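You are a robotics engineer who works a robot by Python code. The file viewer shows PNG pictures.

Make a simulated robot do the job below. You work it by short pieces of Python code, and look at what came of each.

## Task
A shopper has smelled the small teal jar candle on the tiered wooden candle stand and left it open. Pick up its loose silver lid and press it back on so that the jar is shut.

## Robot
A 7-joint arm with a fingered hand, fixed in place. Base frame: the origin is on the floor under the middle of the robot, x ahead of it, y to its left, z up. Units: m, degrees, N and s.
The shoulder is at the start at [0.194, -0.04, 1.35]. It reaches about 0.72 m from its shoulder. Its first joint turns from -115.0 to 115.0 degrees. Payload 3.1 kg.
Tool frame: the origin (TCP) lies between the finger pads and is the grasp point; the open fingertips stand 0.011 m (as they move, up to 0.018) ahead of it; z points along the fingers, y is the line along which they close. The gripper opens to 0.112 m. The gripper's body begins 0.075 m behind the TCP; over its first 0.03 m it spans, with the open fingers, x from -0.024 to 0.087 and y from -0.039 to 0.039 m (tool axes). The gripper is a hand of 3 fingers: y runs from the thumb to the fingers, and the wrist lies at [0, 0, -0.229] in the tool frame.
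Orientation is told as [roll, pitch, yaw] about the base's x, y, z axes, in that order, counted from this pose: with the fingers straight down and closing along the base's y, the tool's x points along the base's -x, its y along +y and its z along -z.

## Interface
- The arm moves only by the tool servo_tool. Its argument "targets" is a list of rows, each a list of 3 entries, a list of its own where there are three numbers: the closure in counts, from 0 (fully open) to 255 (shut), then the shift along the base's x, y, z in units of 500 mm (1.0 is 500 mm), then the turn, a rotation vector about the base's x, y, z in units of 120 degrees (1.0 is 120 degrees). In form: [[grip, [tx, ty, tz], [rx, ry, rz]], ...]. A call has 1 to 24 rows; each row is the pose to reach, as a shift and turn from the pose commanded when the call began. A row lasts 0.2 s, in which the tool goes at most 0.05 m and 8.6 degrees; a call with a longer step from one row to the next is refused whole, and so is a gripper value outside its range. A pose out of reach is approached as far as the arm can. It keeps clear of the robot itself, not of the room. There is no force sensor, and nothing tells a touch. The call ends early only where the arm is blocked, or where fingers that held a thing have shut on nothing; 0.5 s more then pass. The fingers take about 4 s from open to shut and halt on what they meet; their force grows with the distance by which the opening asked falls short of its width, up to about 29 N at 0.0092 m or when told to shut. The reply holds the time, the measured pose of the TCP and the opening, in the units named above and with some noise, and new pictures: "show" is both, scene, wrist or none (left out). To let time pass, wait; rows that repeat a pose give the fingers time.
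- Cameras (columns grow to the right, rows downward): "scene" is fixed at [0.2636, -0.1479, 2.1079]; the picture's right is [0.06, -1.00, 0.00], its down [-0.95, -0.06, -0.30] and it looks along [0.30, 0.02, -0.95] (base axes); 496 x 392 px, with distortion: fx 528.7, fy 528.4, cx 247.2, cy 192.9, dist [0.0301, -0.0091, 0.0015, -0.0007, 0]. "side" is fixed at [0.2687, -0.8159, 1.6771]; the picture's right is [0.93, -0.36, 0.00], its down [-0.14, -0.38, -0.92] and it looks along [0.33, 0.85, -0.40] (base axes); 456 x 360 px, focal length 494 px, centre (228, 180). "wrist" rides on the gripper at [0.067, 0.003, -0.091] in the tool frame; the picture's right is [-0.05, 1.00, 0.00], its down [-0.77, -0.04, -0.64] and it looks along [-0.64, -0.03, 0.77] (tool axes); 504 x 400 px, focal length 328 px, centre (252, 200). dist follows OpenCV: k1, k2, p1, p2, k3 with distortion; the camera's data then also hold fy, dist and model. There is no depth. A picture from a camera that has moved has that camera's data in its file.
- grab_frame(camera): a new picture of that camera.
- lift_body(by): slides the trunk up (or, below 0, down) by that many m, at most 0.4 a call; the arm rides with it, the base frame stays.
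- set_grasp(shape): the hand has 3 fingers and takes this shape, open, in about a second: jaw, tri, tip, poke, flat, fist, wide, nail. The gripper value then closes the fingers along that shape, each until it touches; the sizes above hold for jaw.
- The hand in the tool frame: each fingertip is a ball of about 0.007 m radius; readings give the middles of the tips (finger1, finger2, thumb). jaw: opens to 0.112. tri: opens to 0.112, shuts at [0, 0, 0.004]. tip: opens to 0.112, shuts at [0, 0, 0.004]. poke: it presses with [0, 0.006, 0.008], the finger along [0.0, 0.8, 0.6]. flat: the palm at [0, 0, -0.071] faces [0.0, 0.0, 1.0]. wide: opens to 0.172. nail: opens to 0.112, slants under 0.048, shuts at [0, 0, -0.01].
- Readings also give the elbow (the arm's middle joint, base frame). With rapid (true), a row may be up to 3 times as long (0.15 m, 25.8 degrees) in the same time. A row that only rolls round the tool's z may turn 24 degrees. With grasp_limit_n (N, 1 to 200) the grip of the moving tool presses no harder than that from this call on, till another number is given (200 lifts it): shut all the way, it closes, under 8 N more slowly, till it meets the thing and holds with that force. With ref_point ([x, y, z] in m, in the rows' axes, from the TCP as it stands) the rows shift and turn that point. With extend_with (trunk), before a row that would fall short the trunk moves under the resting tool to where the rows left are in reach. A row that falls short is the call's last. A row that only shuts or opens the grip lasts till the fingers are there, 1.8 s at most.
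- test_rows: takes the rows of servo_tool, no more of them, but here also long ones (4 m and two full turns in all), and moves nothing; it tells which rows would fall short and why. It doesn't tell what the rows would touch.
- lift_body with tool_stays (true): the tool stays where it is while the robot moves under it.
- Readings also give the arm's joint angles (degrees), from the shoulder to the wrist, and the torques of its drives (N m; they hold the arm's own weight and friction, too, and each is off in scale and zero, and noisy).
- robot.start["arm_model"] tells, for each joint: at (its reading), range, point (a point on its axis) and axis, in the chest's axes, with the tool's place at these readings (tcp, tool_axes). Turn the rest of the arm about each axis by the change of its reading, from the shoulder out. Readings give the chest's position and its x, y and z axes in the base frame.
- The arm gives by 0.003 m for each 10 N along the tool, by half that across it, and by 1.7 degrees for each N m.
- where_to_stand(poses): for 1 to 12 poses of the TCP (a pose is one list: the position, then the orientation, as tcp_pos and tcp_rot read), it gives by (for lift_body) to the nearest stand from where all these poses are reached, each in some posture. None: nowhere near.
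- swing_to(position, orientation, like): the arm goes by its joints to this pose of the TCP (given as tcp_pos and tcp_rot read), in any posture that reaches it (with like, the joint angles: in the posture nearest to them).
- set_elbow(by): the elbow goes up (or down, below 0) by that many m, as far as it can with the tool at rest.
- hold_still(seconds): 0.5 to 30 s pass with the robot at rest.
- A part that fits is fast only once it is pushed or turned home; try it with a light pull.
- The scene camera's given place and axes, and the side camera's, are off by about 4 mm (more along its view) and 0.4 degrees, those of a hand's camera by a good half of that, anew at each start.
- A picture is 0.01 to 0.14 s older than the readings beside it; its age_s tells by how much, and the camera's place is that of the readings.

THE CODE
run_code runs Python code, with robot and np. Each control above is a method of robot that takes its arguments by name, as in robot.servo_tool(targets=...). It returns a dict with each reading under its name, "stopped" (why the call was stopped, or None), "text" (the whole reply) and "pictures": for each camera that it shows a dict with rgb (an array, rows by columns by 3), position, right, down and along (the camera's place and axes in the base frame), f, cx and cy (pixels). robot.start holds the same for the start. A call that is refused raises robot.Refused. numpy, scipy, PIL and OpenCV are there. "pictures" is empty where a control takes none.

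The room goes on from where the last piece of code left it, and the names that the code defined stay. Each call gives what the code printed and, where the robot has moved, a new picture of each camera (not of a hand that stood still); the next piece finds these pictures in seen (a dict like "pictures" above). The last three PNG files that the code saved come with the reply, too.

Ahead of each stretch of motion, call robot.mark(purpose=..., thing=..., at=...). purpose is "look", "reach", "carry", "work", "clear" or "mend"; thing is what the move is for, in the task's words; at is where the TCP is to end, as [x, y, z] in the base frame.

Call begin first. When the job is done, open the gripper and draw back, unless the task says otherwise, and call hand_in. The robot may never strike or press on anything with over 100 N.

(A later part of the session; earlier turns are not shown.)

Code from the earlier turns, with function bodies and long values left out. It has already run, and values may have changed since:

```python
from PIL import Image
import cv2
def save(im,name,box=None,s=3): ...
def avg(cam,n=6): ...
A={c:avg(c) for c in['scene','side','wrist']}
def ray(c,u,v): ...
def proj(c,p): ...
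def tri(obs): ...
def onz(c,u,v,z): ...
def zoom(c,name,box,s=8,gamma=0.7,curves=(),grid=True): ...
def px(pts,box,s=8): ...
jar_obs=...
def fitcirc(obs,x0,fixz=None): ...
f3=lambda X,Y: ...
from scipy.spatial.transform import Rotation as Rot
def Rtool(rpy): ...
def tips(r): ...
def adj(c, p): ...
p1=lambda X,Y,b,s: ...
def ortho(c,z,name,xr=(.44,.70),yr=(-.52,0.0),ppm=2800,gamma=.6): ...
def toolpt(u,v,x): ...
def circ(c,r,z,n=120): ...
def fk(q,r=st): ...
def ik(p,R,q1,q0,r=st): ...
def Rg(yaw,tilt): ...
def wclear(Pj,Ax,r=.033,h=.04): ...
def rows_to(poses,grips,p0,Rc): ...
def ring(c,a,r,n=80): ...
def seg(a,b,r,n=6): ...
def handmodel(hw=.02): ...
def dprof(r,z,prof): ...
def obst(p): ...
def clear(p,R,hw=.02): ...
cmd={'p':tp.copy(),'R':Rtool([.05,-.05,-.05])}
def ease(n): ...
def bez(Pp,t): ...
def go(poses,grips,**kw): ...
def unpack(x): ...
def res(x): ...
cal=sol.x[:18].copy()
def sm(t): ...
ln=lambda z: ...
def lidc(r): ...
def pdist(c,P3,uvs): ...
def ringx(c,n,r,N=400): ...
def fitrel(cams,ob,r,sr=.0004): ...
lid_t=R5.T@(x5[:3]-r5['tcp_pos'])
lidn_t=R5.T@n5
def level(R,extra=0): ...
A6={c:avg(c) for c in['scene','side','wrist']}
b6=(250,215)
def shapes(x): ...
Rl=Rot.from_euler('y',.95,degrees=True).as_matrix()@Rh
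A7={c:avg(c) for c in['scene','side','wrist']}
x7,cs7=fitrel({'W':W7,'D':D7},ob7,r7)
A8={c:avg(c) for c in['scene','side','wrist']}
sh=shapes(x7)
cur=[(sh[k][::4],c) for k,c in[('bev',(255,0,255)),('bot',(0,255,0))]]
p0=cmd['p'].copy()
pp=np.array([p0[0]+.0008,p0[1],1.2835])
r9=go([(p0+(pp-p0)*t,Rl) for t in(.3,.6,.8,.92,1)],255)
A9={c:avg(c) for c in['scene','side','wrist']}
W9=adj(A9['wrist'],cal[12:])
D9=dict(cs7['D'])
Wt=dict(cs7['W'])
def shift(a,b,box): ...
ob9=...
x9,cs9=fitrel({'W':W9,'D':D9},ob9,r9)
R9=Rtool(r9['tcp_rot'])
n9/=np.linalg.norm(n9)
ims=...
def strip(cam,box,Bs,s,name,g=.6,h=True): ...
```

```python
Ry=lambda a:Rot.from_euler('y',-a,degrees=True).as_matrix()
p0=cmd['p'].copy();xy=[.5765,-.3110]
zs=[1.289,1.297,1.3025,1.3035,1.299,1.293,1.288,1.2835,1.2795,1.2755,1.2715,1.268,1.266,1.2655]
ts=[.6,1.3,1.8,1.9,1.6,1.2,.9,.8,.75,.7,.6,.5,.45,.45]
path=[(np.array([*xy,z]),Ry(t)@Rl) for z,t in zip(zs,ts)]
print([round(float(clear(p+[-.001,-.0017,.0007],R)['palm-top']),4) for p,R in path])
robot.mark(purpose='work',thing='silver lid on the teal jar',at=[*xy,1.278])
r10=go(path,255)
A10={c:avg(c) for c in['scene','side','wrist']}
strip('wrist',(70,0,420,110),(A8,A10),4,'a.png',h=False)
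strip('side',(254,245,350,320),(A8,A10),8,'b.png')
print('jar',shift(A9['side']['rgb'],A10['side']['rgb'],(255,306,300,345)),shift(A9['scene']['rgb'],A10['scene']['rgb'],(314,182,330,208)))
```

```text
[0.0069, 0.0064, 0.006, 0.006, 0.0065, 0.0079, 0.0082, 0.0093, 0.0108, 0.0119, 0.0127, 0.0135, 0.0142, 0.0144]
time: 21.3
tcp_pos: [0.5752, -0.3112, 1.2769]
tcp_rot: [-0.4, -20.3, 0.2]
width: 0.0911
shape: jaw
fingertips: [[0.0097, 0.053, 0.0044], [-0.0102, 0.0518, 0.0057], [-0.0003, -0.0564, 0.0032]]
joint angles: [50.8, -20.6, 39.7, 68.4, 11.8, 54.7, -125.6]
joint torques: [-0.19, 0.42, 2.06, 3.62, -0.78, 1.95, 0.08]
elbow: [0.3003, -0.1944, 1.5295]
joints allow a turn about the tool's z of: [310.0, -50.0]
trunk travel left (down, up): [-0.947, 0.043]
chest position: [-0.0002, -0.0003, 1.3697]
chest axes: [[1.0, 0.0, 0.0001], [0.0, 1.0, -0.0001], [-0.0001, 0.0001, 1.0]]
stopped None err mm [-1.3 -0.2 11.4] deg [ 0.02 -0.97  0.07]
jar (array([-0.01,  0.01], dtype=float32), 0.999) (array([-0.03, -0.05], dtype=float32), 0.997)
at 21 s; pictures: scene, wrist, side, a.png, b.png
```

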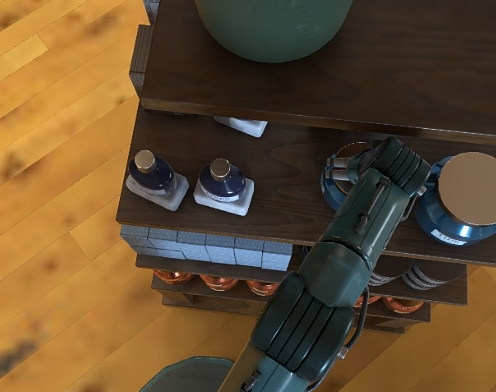

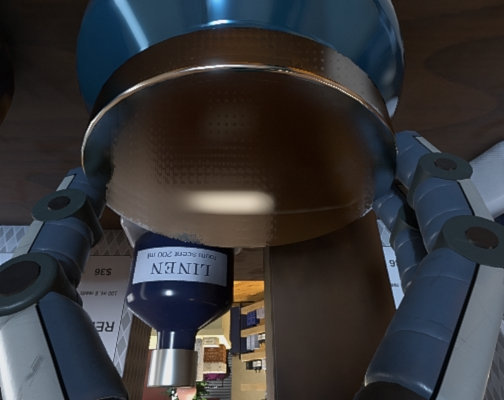

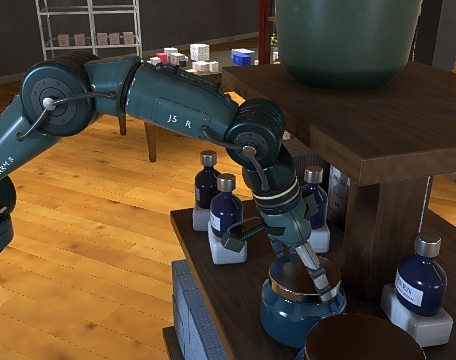

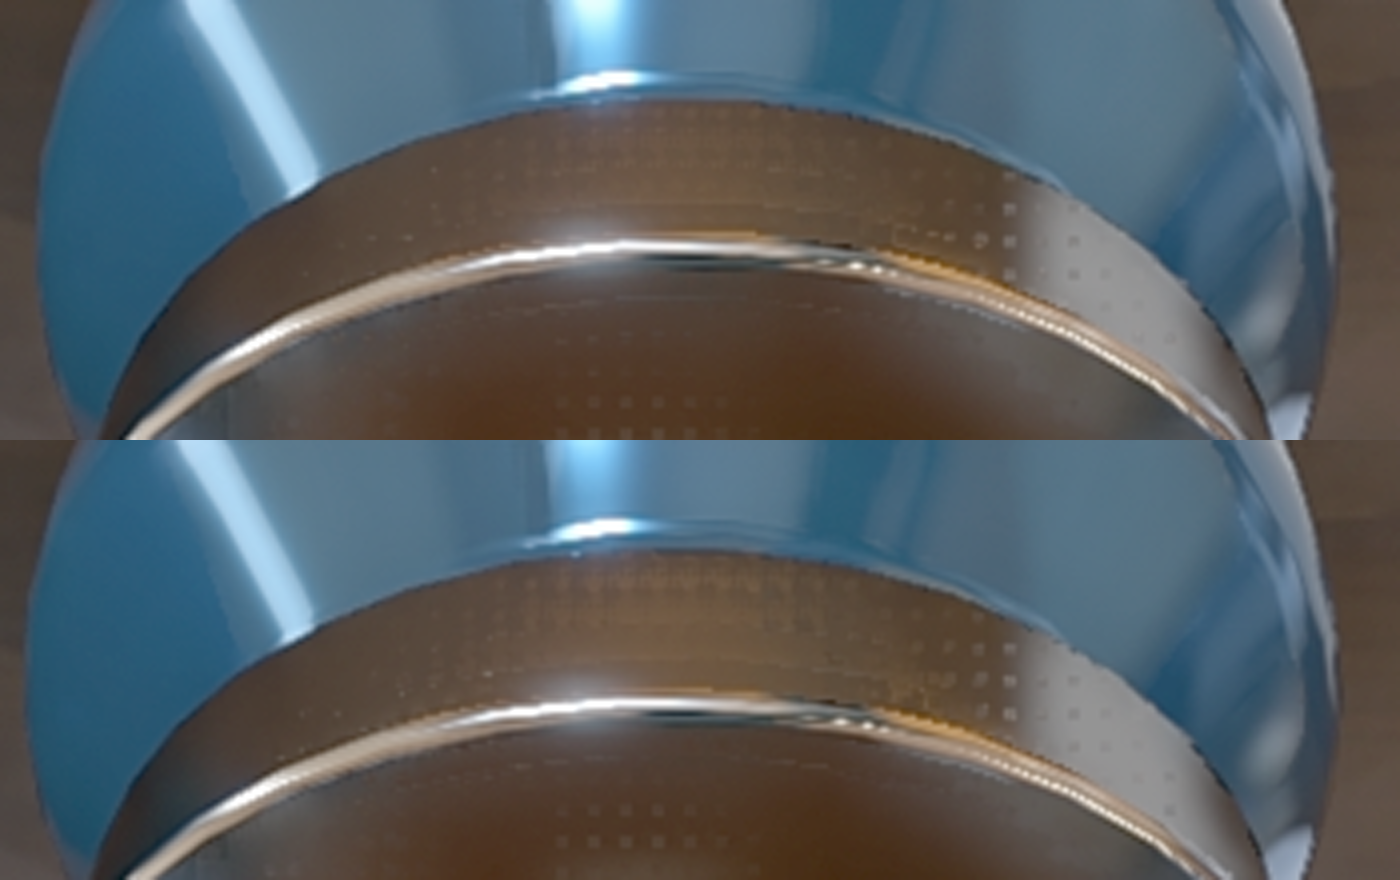

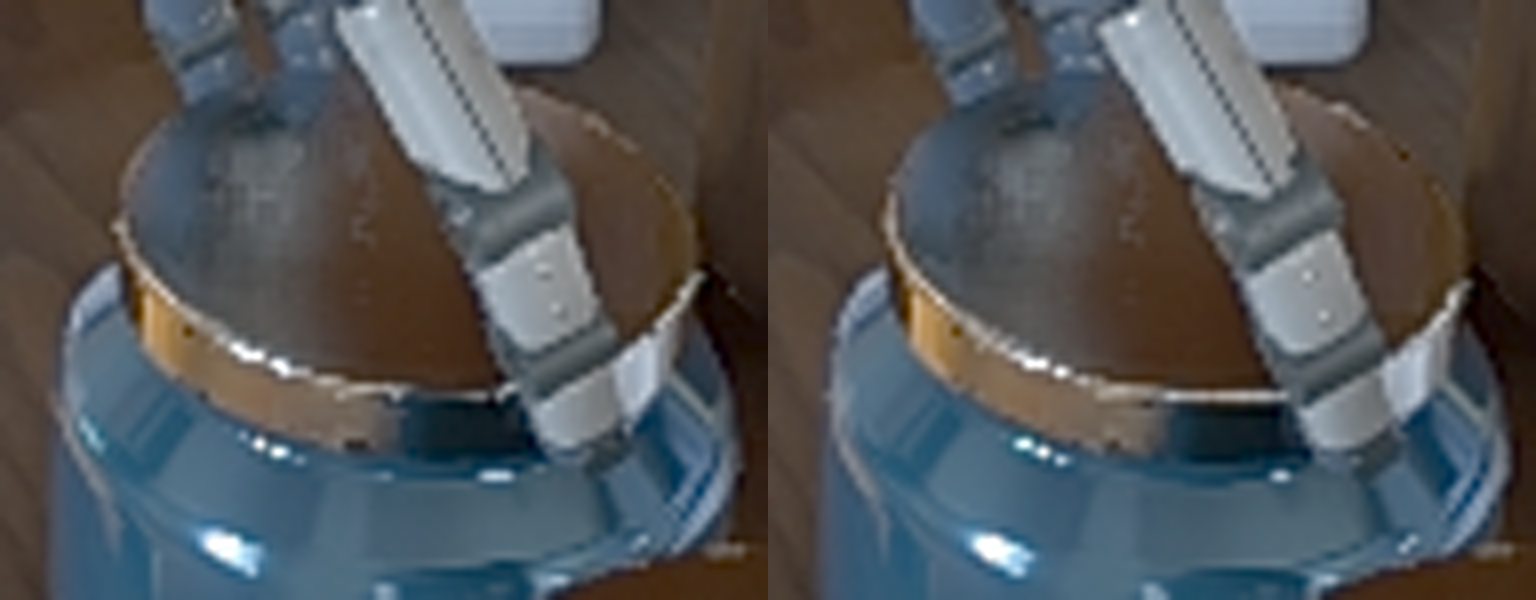

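```python
p0=cmd['p'].copy();pp=np.array([.5767,-.3098,1.2768])
robot.mark(purpose='work',thing='silver lid, light pull to check it holds',at=[.5767,-.3098,1.279])
r11=go([(p0+(pp-p0)*t,Ry(.45+.6*t)@Rl) for t in(.3,.65,.9,1)],255)
A11={c:avg(c) for c in['scene','side','wrist']}
from scipy.ndimage import gaussian_filter1d as gf
def peak(g):
    i=int(np.argmax(g[1:-1]))+1;return i+.5*(g[i-1]-g[i+1])/(g[i-1]-2*g[i]+g[i+1])
def meas(B):
    im=B['wrist']['rgb'].astype(float);t=(im[...,2]-im[...,0])/(im.sum(2)+10)
    jl=min(70+peak(np.gradient(gf(t[v:v+4,70:100].mean(0),.8))) for v in range(30,70,2))
    jr=max(392+peak(-np.gradient(gf(t[v:v+4,392:415].mean(0),.8))) for v in range(62,76,2))
    lb=12+peak(-np.gradient(gf(t[12:40,236:252].mean(1),.6)))
    hl=4+peak(gf(im[4:30,215:229].sum(2).mean(1),.6))
    return dict(jl=round(jl,2),jr=round(jr,2),w=round(jr-jl,2),lidbot=round(lb,2),glint=round(hl,2),gap=round(lb-hl,2))
for nm,B in(('7',A7),('8',A8),('9',A9),('10',A10),('11',A11)): print(nm,{k:float(v) for k,v in meas(B).items()})
print('jar',shift(A10['side']['rgb'],A11['side']['rgb'],(255,306,300,345)),shift(A10['scene']['rgb'],A11['scene']['rgb'],(314,182,330,208)))
strip('wrist',(70,0,420,110),(A10,A11),4,'a.png',h=False)
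strip('side',(254,245,350,320),(A10,A11),8,'b.png')
```

```text
time: 22.3
tcp_pos: [0.5755, -0.3118, 1.2781]
tcp_rot: [-0.2, -20.0, 0.0]
width: 0.091
shape: jaw
fingertips: [[0.0097, 0.053, 0.0044], [-0.0102, 0.0518, 0.0057], [0.0001, -0.0564, 0.0037]]
joint angles: [50.7, -20.6, 39.2, 68.4, 11.8, 55.3, -125.5]
joint torques: [-1.01, -0.22, -7.07, -2.45, 0.02, 0.29, 0.07]
elbow: [0.3003, -0.1989, 1.5312]
joints allow a turn about the tool's z of: [310.0, -50.0]
trunk travel left (down, up): [-0.947, 0.043]
chest position: [0.0013, -0.0007, 1.3696]
chest axes: [[1.0, -0.0002, -0.0009], [0.0002, 1.0, 0.0009], [0.0009, -0.0009, 1.0]]
stopped None err mm [-1.2 -2.   1.3] deg [ 0.21 -0.07 -0.06]
7 {'jl': 80.86, 'jr': 403.47, 'w': 322.6, 'lidbot': 23.09, 'glint': 14.7, 'gap': 8.39}
8 {'jl': 78.83, 'jr': 403.95, 'w': 325.12, 'lidbot': 24.74, 'glint': 19.39, 'gap': 5.35}
9 {'jl': 87.17, 'jr': 398.8, 'w': 311.63, 'lidbot': 21.58, 'glint': 7.89, 'gap': 13.7}
10 {'jl': 75.87, 'jr': 404.08, 'w': 328.21, 'lidbot': 27.67, 'glint': 21.26, 'gap': 6.4}
11 {'jl': 76.13, 'jr': 401.95, 'w': 325.82, 'lidbot': 22.99, 'glint': 17.26, 'gap': 5.74}
jar (array([ 0., -0.], dtype=float32), 1.0) (array([0.01, 0.06], dtype=float32), 0.997)
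at 22 s; pictures: scene, wrist, side, a.png, b.png
```

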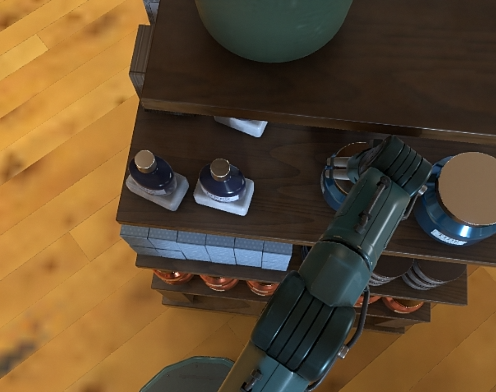

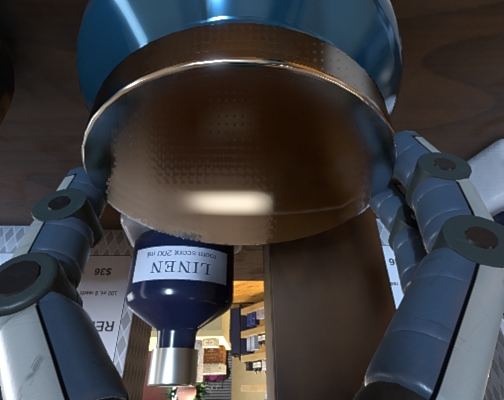

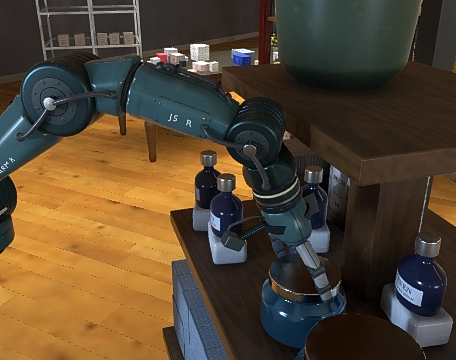

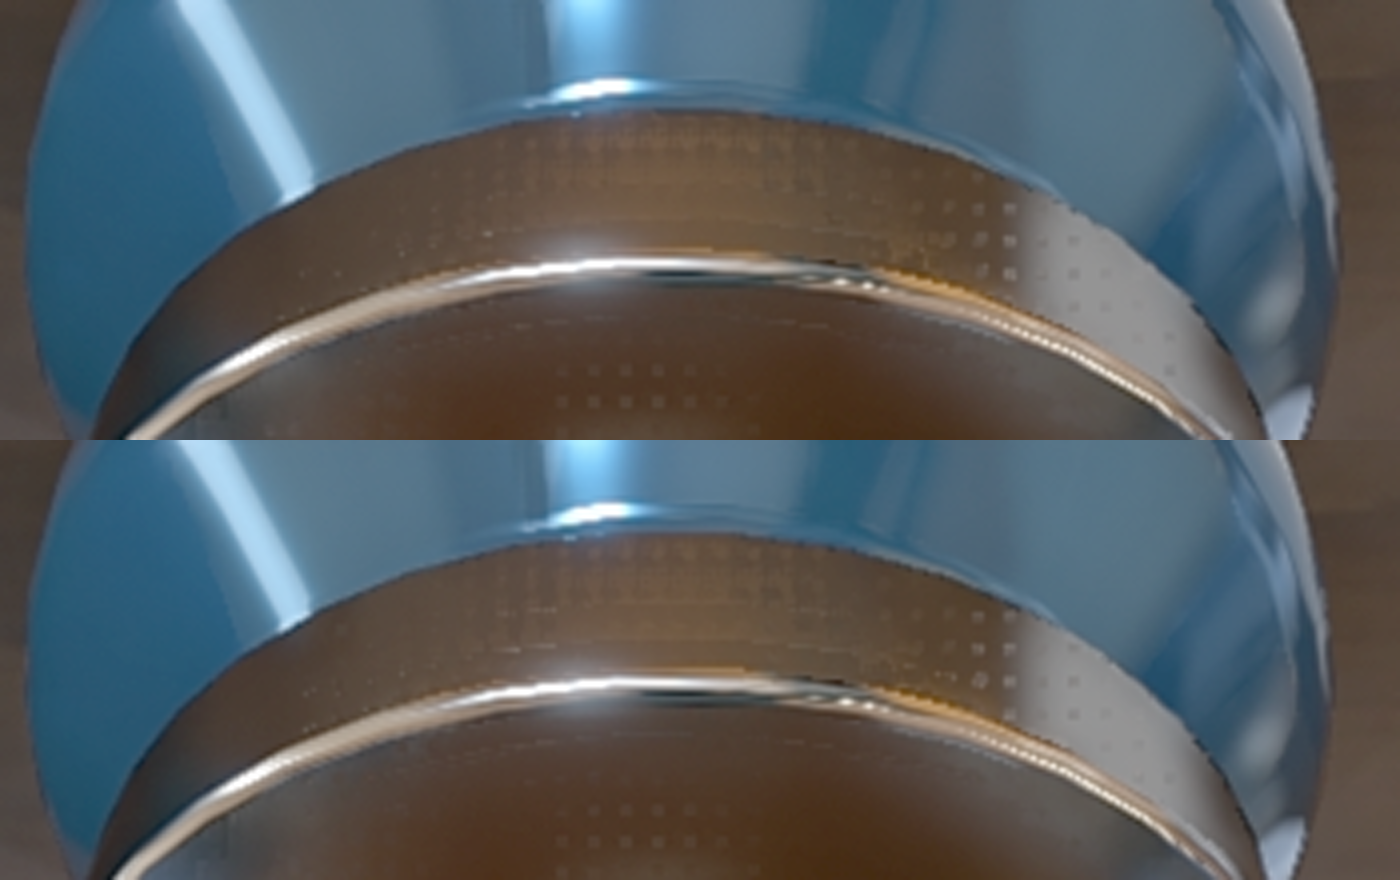

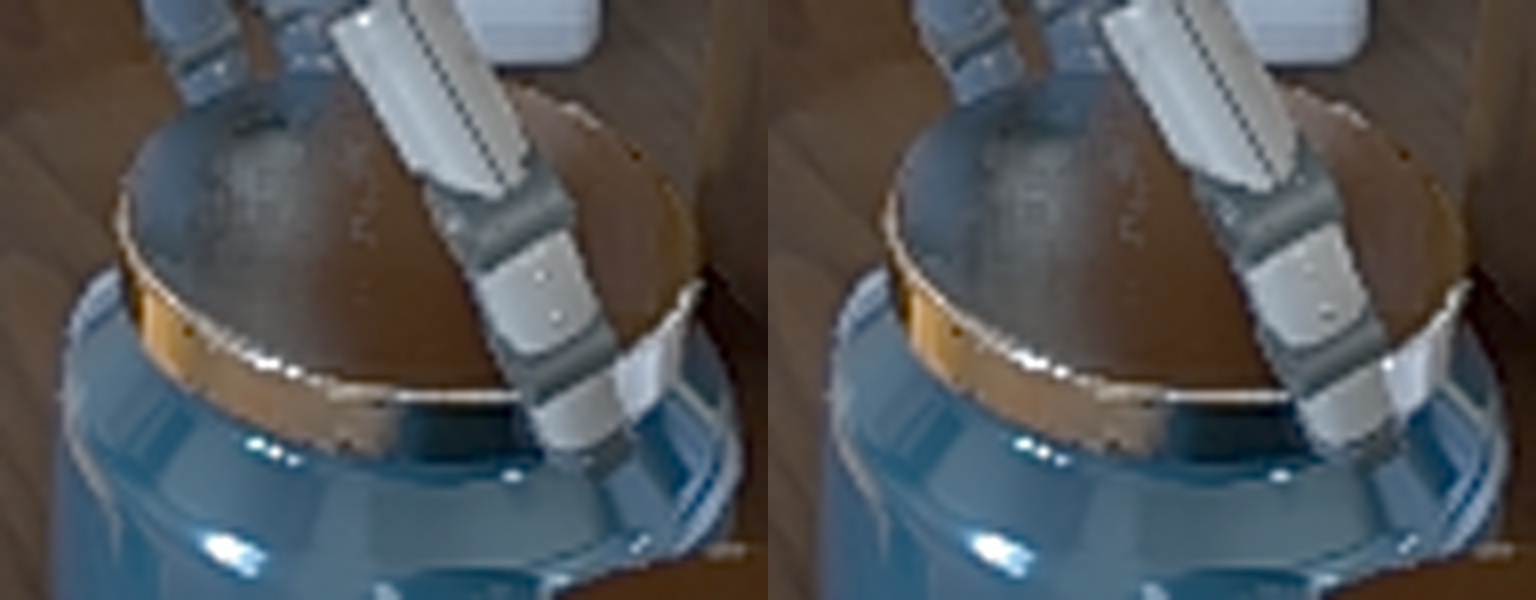

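```python
p0=cmd['p'].copy();pp=np.array([.5767,-.3098,1.2795]);Rc=cmd['R']
r12=go([(p0+(pp-p0)*t,Rc) for t in(.5,.85,1)],255)
A12={c:avg(c) for c in['scene','side','wrist']}
for nm,B in(('11',A11),('12',A12)):
    print(nm,{k:float(v) for k,v in meas(B).items()})
    print('jar',shift(A10['side']['rgb'],B['side']['rgb'],(255,306,300,345)),shift(A10['scene']['rgb'],B['scene']['rgb'],(314,182,330,208)),'lid',shift(A10['side']['rgb'],B['side']['rgb'],(275,280,312,297)))
strip('wrist',(70,0,420,110),(A11,A12),4,'a.png',h=False)
strip('side',(254,245,350,320),(A11,A12),8,'b.png')
```

```text
time: 23.1
tcp_pos: [0.5756, -0.3119, 1.2786]
tcp_rot: [-0.4, -19.8, 0.1]
width: 0.091
shape: jaw
fingertips: [[0.0097, 0.053, 0.0044], [-0.0102, 0.0518, 0.0057], [0.0001, -0.0564, 0.0037]]
joint angles: [50.7, -20.5, 39.2, 68.2, 11.8, 55.7, -125.5]
joint torques: [-0.3, 0.3, -9.71, -4.23, 0.13, -0.53, 0.03]
elbow: [0.3003, -0.1989, 1.5312]
joints allow a turn about the tool's z of: [310.0, -50.0]
trunk travel left (down, up): [-0.947, 0.043]
chest position: [0.0015, -0.0012, 1.3703]
chest axes: [[1.0, 0.0001, -0.0016], [-0.0001, 1.0, 0.0009], [0.0016, -0.0009, 1.0]]
stopped None err mm [-1.1 -2.1 -0.9] deg [ 0.02  0.13 -0.03]
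11 {'jl': 76.13, 'jr': 401.95, 'w': 325.82, 'lidbot': 22.99, 'glint': 17.26, 'gap': 5.74}
jar (array([ 0., -0.], dtype=float32), 1.0) (array([0.01, 0.06], dtype=float32), 0.997) lid (array([-0.01, -0.03], dtype=float32), 0.992)
12 {'jl': 76.96, 'jr': 401.69, 'w': 324.73, 'lidbot': 21.79, 'glint': 15.86, 'gap': 5.93}
jar (array([ 0.  , -0.01], dtype=float32), 1.0) (array([-0.02, -0.  ], dtype=float32), 0.999) lid (array([-0.02, -0.03], dtype=float32), 0.992)
at 23 s; pictures: scene, wrist, side, a.png, b.png
```

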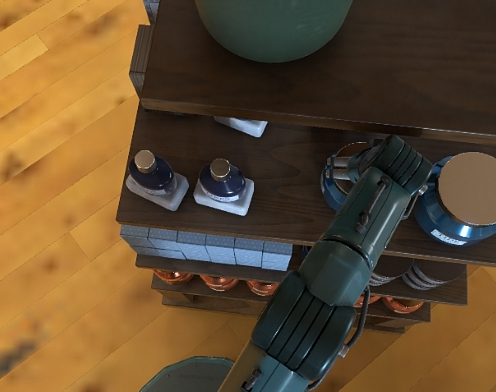

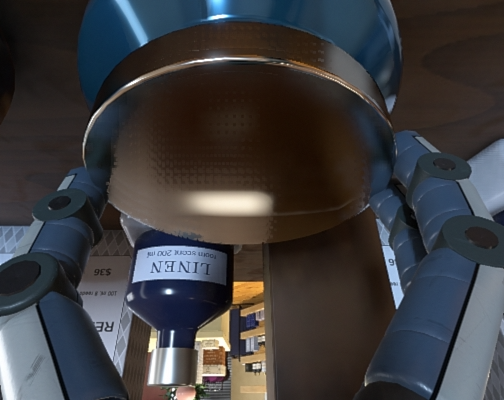

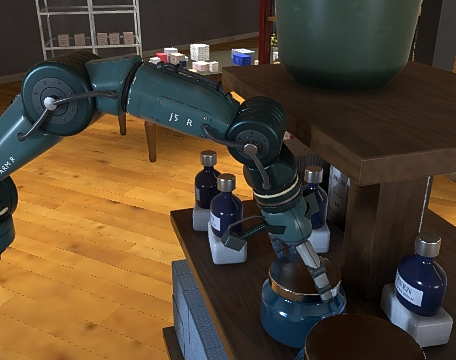

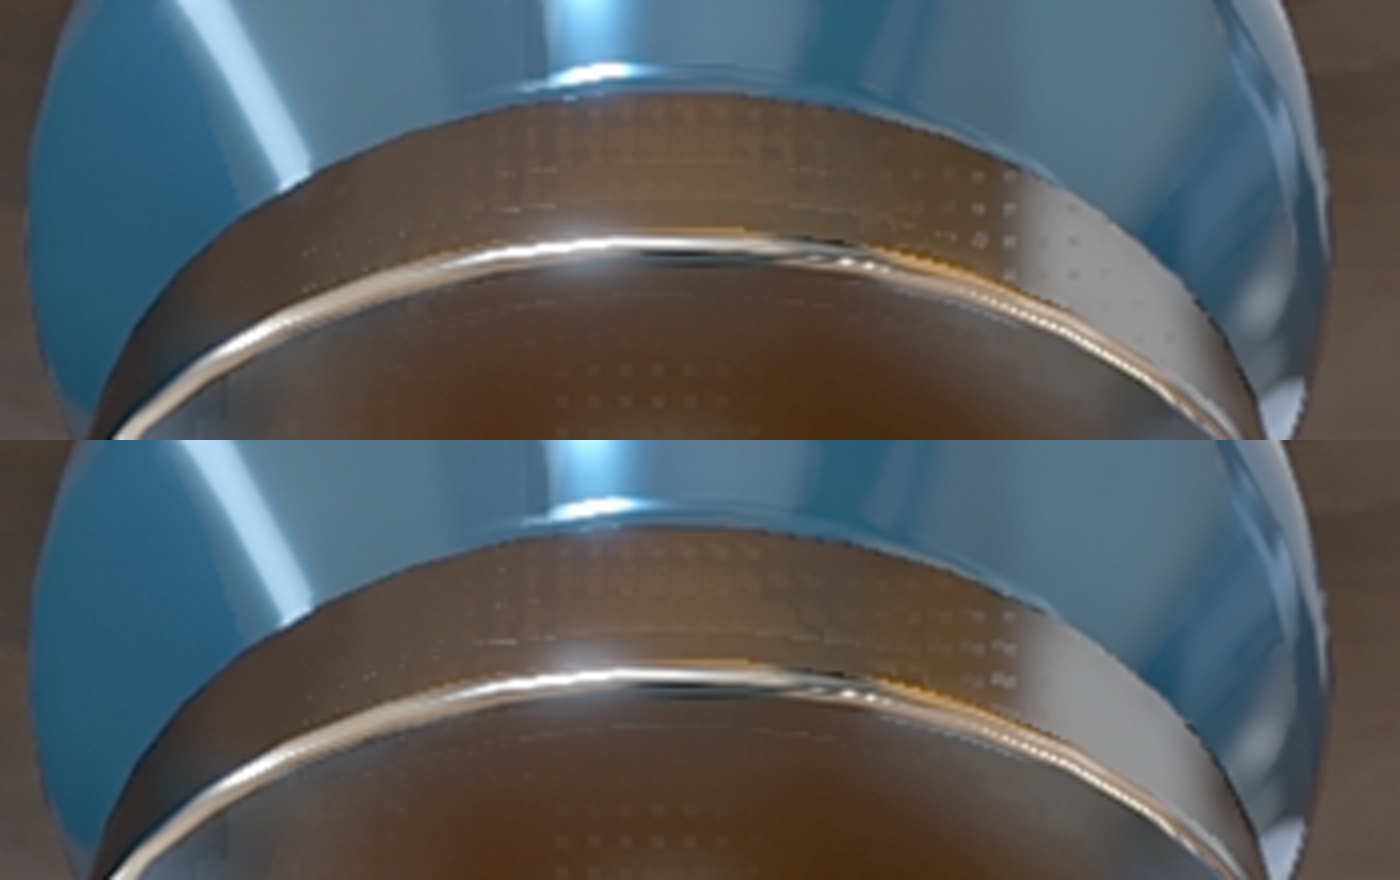

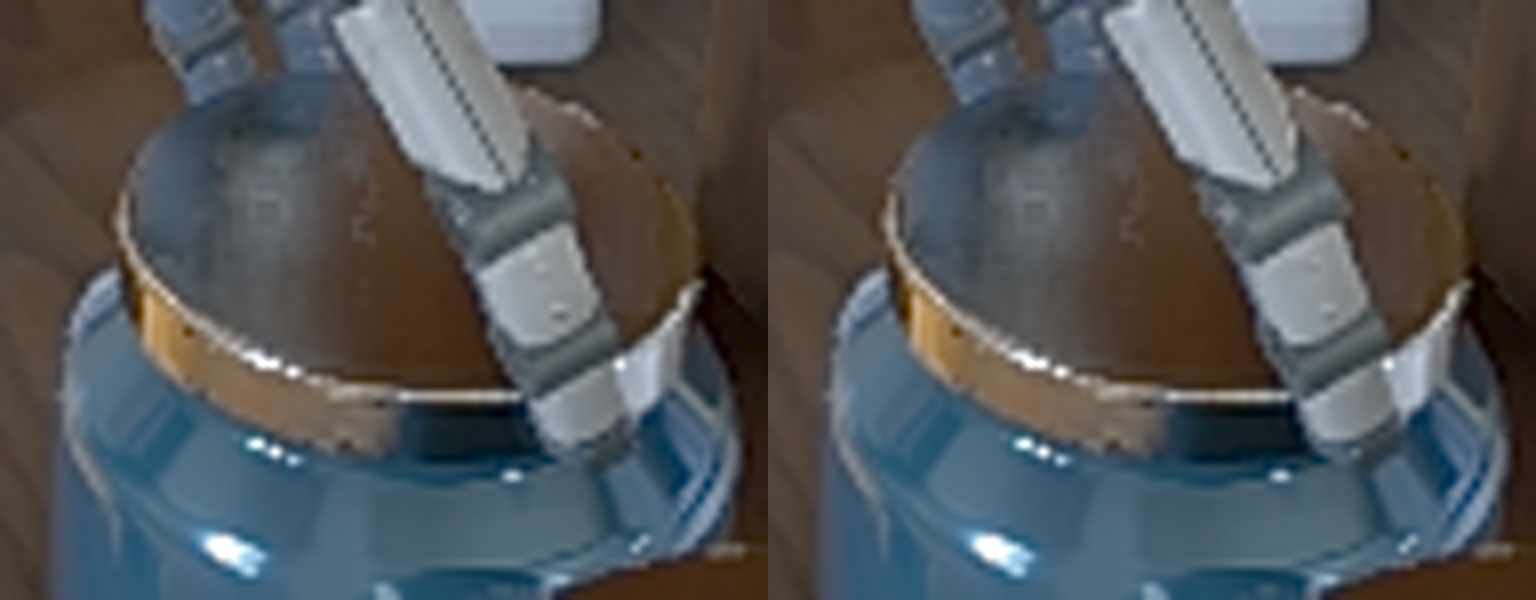

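```python
Rc=cmd['R'];p1_=np.array([.5767,-.3098,1.2768]);pe=np.array([.465,-.295,1.40])
robot.mark(purpose='clear',thing='silver lid on the teal jar',at=[float(v) for v in pe])
r13=go([(p1_,Rc),(p1_,Rc),(p1_,Rc)],[255,255,0])
if r13['width']>.109:
    path=[(bez([p1_,p1_+[-.022,0,.04],p1_+[-.06,.003,.09],pe],t),Rc) for t in ease(9)]
    print([round(float(min(clear(p+[-.001,-.002,.0005],R,.015).values())),4) for p,R in path])
    r14=go(path,0)
    A14={c:avg(c) for c in['scene','side','wrist']}
    print('jar',shift(A10['side']['rgb'],A14['side']['rgb'],(255,306,300,345)),'lid',shift(A12['side']['rgb'],A14['side']['rgb'],(275,280,312,297)))
    strip('side',(254,245,350,320),(A12,A14),8,'b.png')
    strip('side',(160,130,456,360),(A,A14),3,'a.png')
    save(A14['wrist']['rgb'],'c.png')
```

```text
time: 24.5
tcp_pos: [0.5743, -0.3118, 1.2775]
tcp_rot: [-0.5, -19.9, 0.2]
width: 0.1107
shape: jaw
fingertips: [[0.0103, 0.0636, 0.0049], [-0.0098, 0.0638, 0.0039], [-0.0004, -0.0635, 0.0033]]
joint angles: [53.1, -23.8, 39.7, 68.0, 11.4, 55.1, -124.5]
joint torques: [0.25, 0.03, -8.89, -3.37, 0.12, -0.13, -0.02]
elbow: [0.2985, -0.1974, 1.5286]
joints allow a turn about the tool's z of: [310.0, -50.0]
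trunk travel left (down, up): [-0.947, 0.043]
chest position: [0.0013, -0.0011, 1.3702]
chest axes: [[1.0, 0.0, -0.0014], [0.0, 1.0, 0.0008], [0.0014, -0.0008, 1.0]]
stopped None err mm [-2.4 -2.   0.7] deg [-0.07  0.03  0.04]
[0.0076, 0.0126, 0.0209, 0.028, 0.0417, 0.0585, 0.0746, 0.0873, 0.0931]
time: 26.9
tcp_pos: [0.4614, -0.296, 1.4013]
tcp_rot: [-0.4, -19.9, 0.2]
width: 0.1105
shape: jaw
fingertips: [[0.0103, 0.0636, 0.0049], [-0.0098, 0.0638, 0.0039], [-0.0004, -0.0635, 0.0033]]
joint angles: [60.9, -27.0, 11.1, 81.5, 11.3, 70.7, -126.2]
joint torques: [-0.44, 0.27, -5.22, -3.69, 0.14, -0.07, 0.01]
elbow: [0.1938, -0.1656, 1.5943]
joints allow a turn about the tool's z of: [320.0, -50.0]
trunk travel left (down, up): [-0.947, 0.043]
chest position: [0.0004, -0.0013, 1.3692]
chest axes: [[1.0, 0.0, -0.0008], [0.0, 1.0, 0.0008], [0.0008, -0.0008, 1.0]]
stopped None err mm [-3.6 -1.   1.3] deg [0.02 0.03 0.07]
jar (array([-0.  , -0.01], dtype=float32), 1.0) lid (array([0.06, 0.07], dtype=float32), 0.964)
at 27 s; pictures: scene, wrist, side, b.png, a.png, c.png
```

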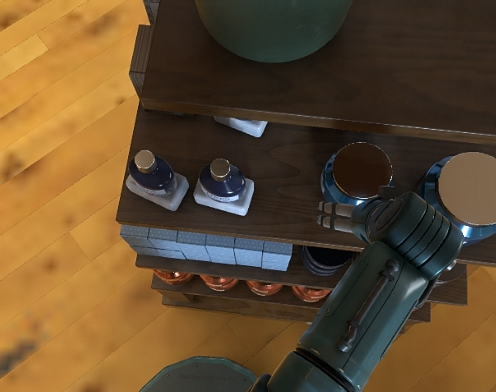

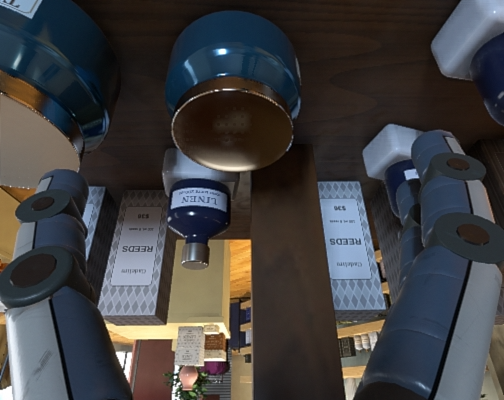

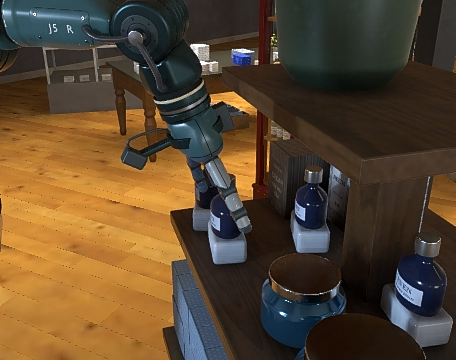

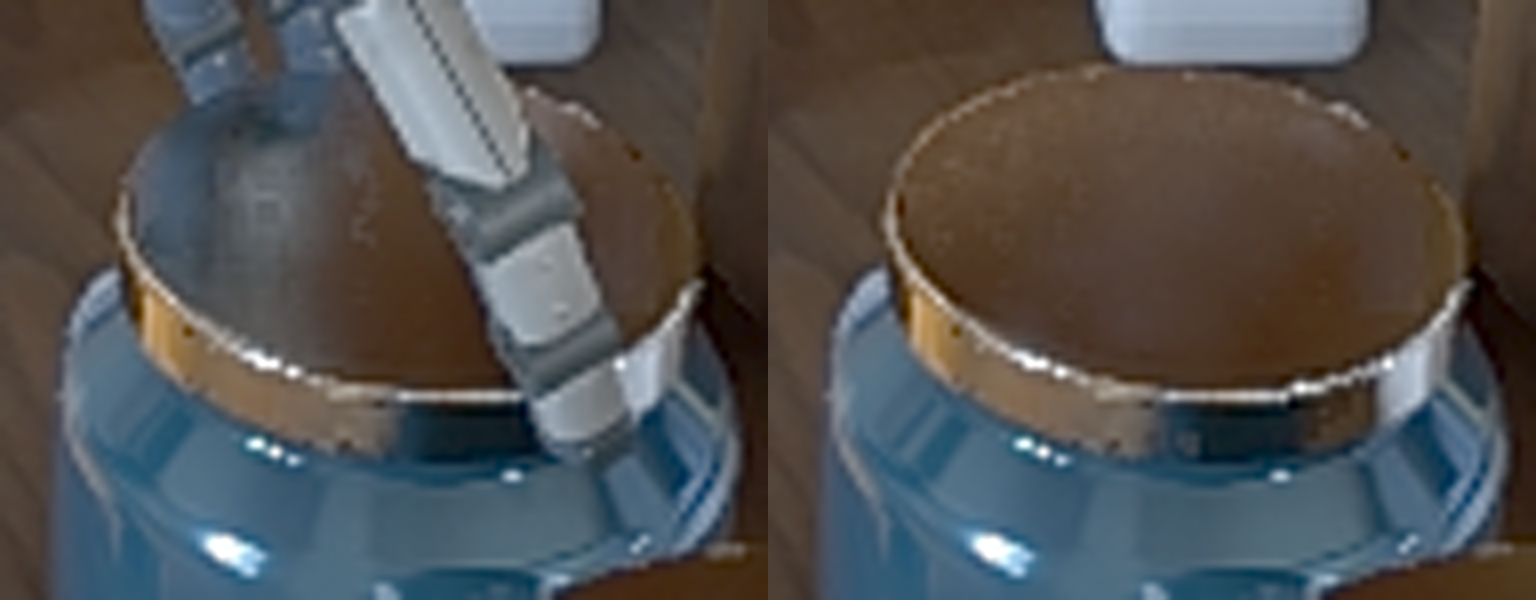

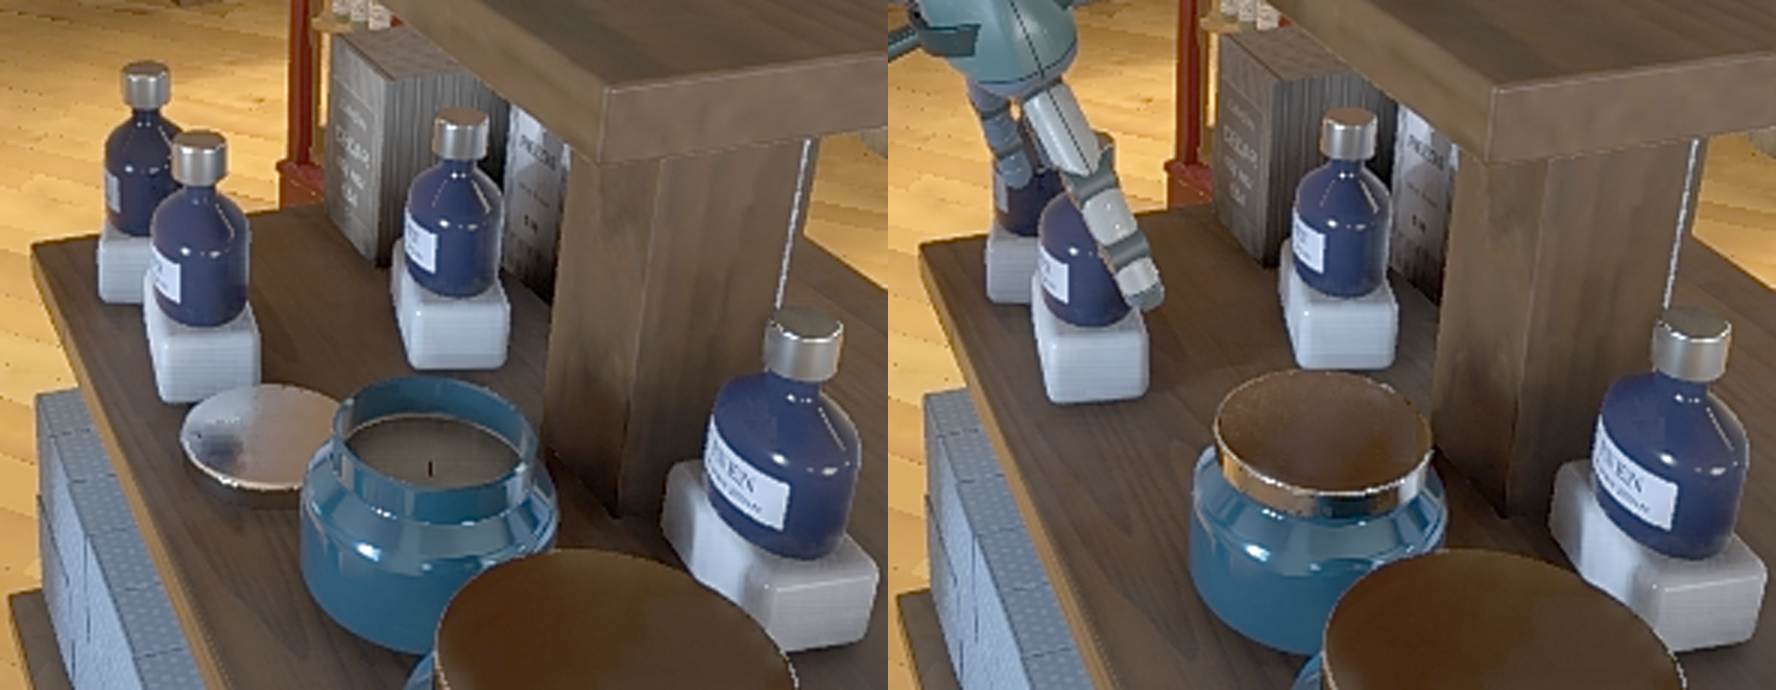

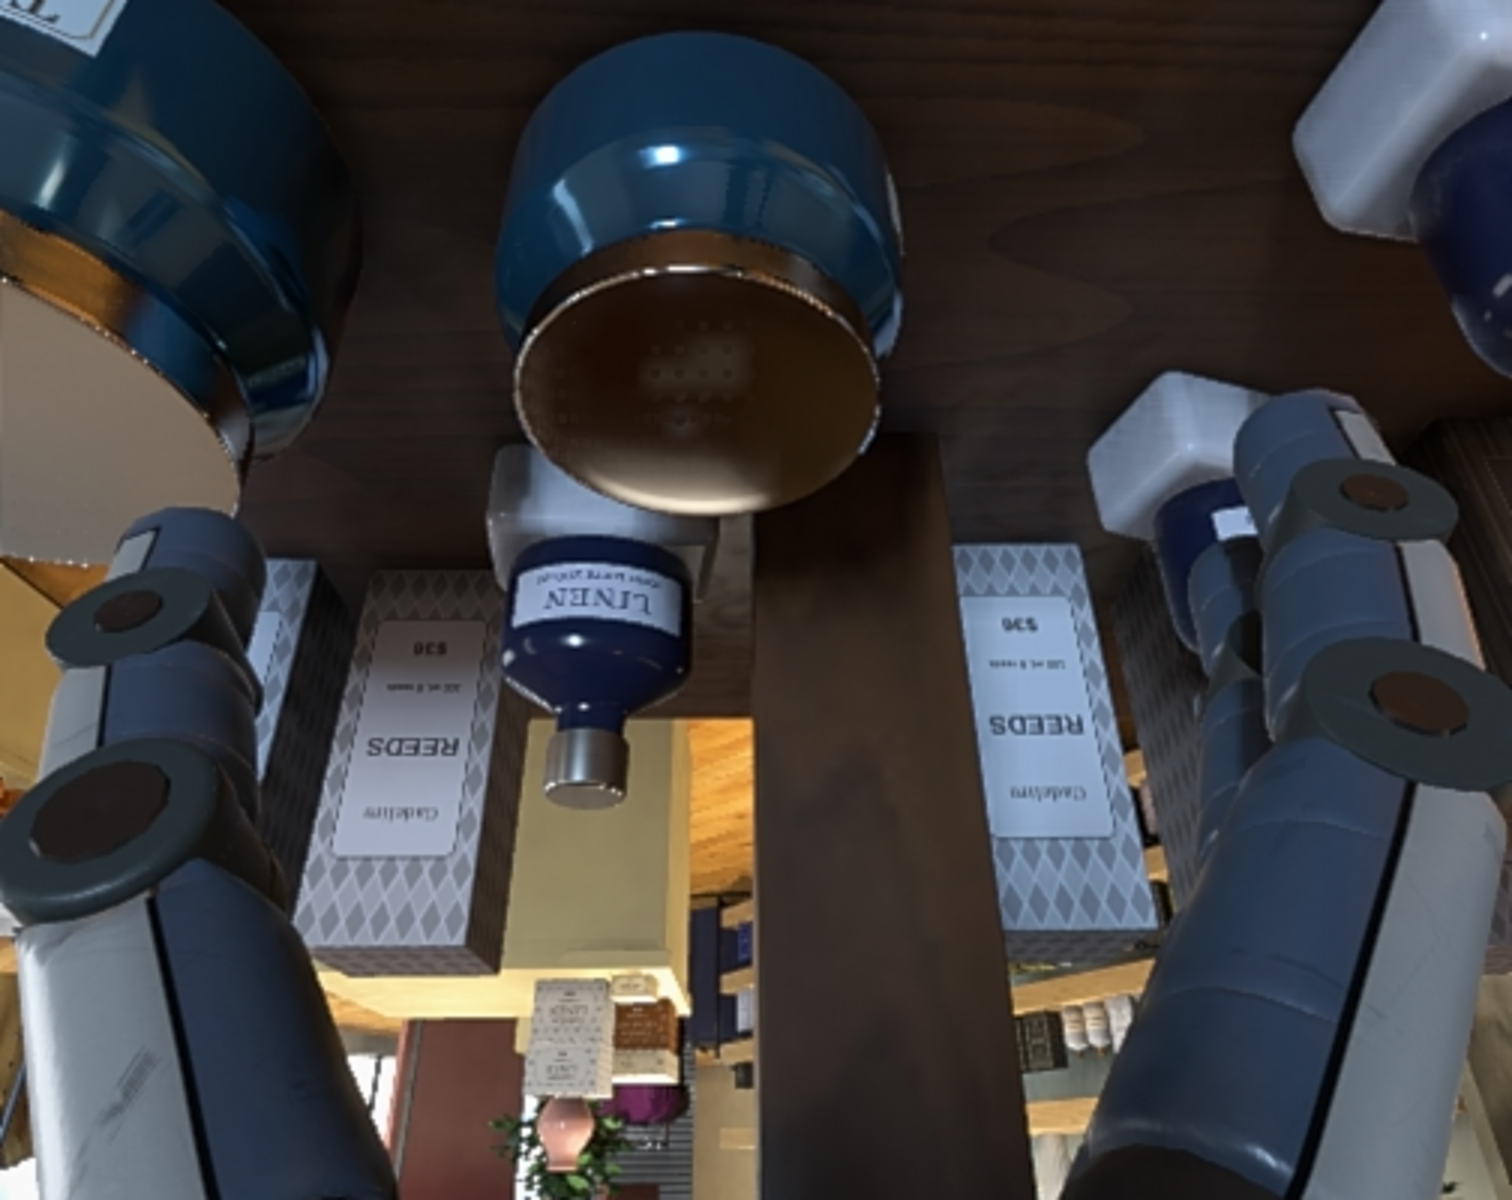

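Request:
hand_in()

```text
Handed in.
```

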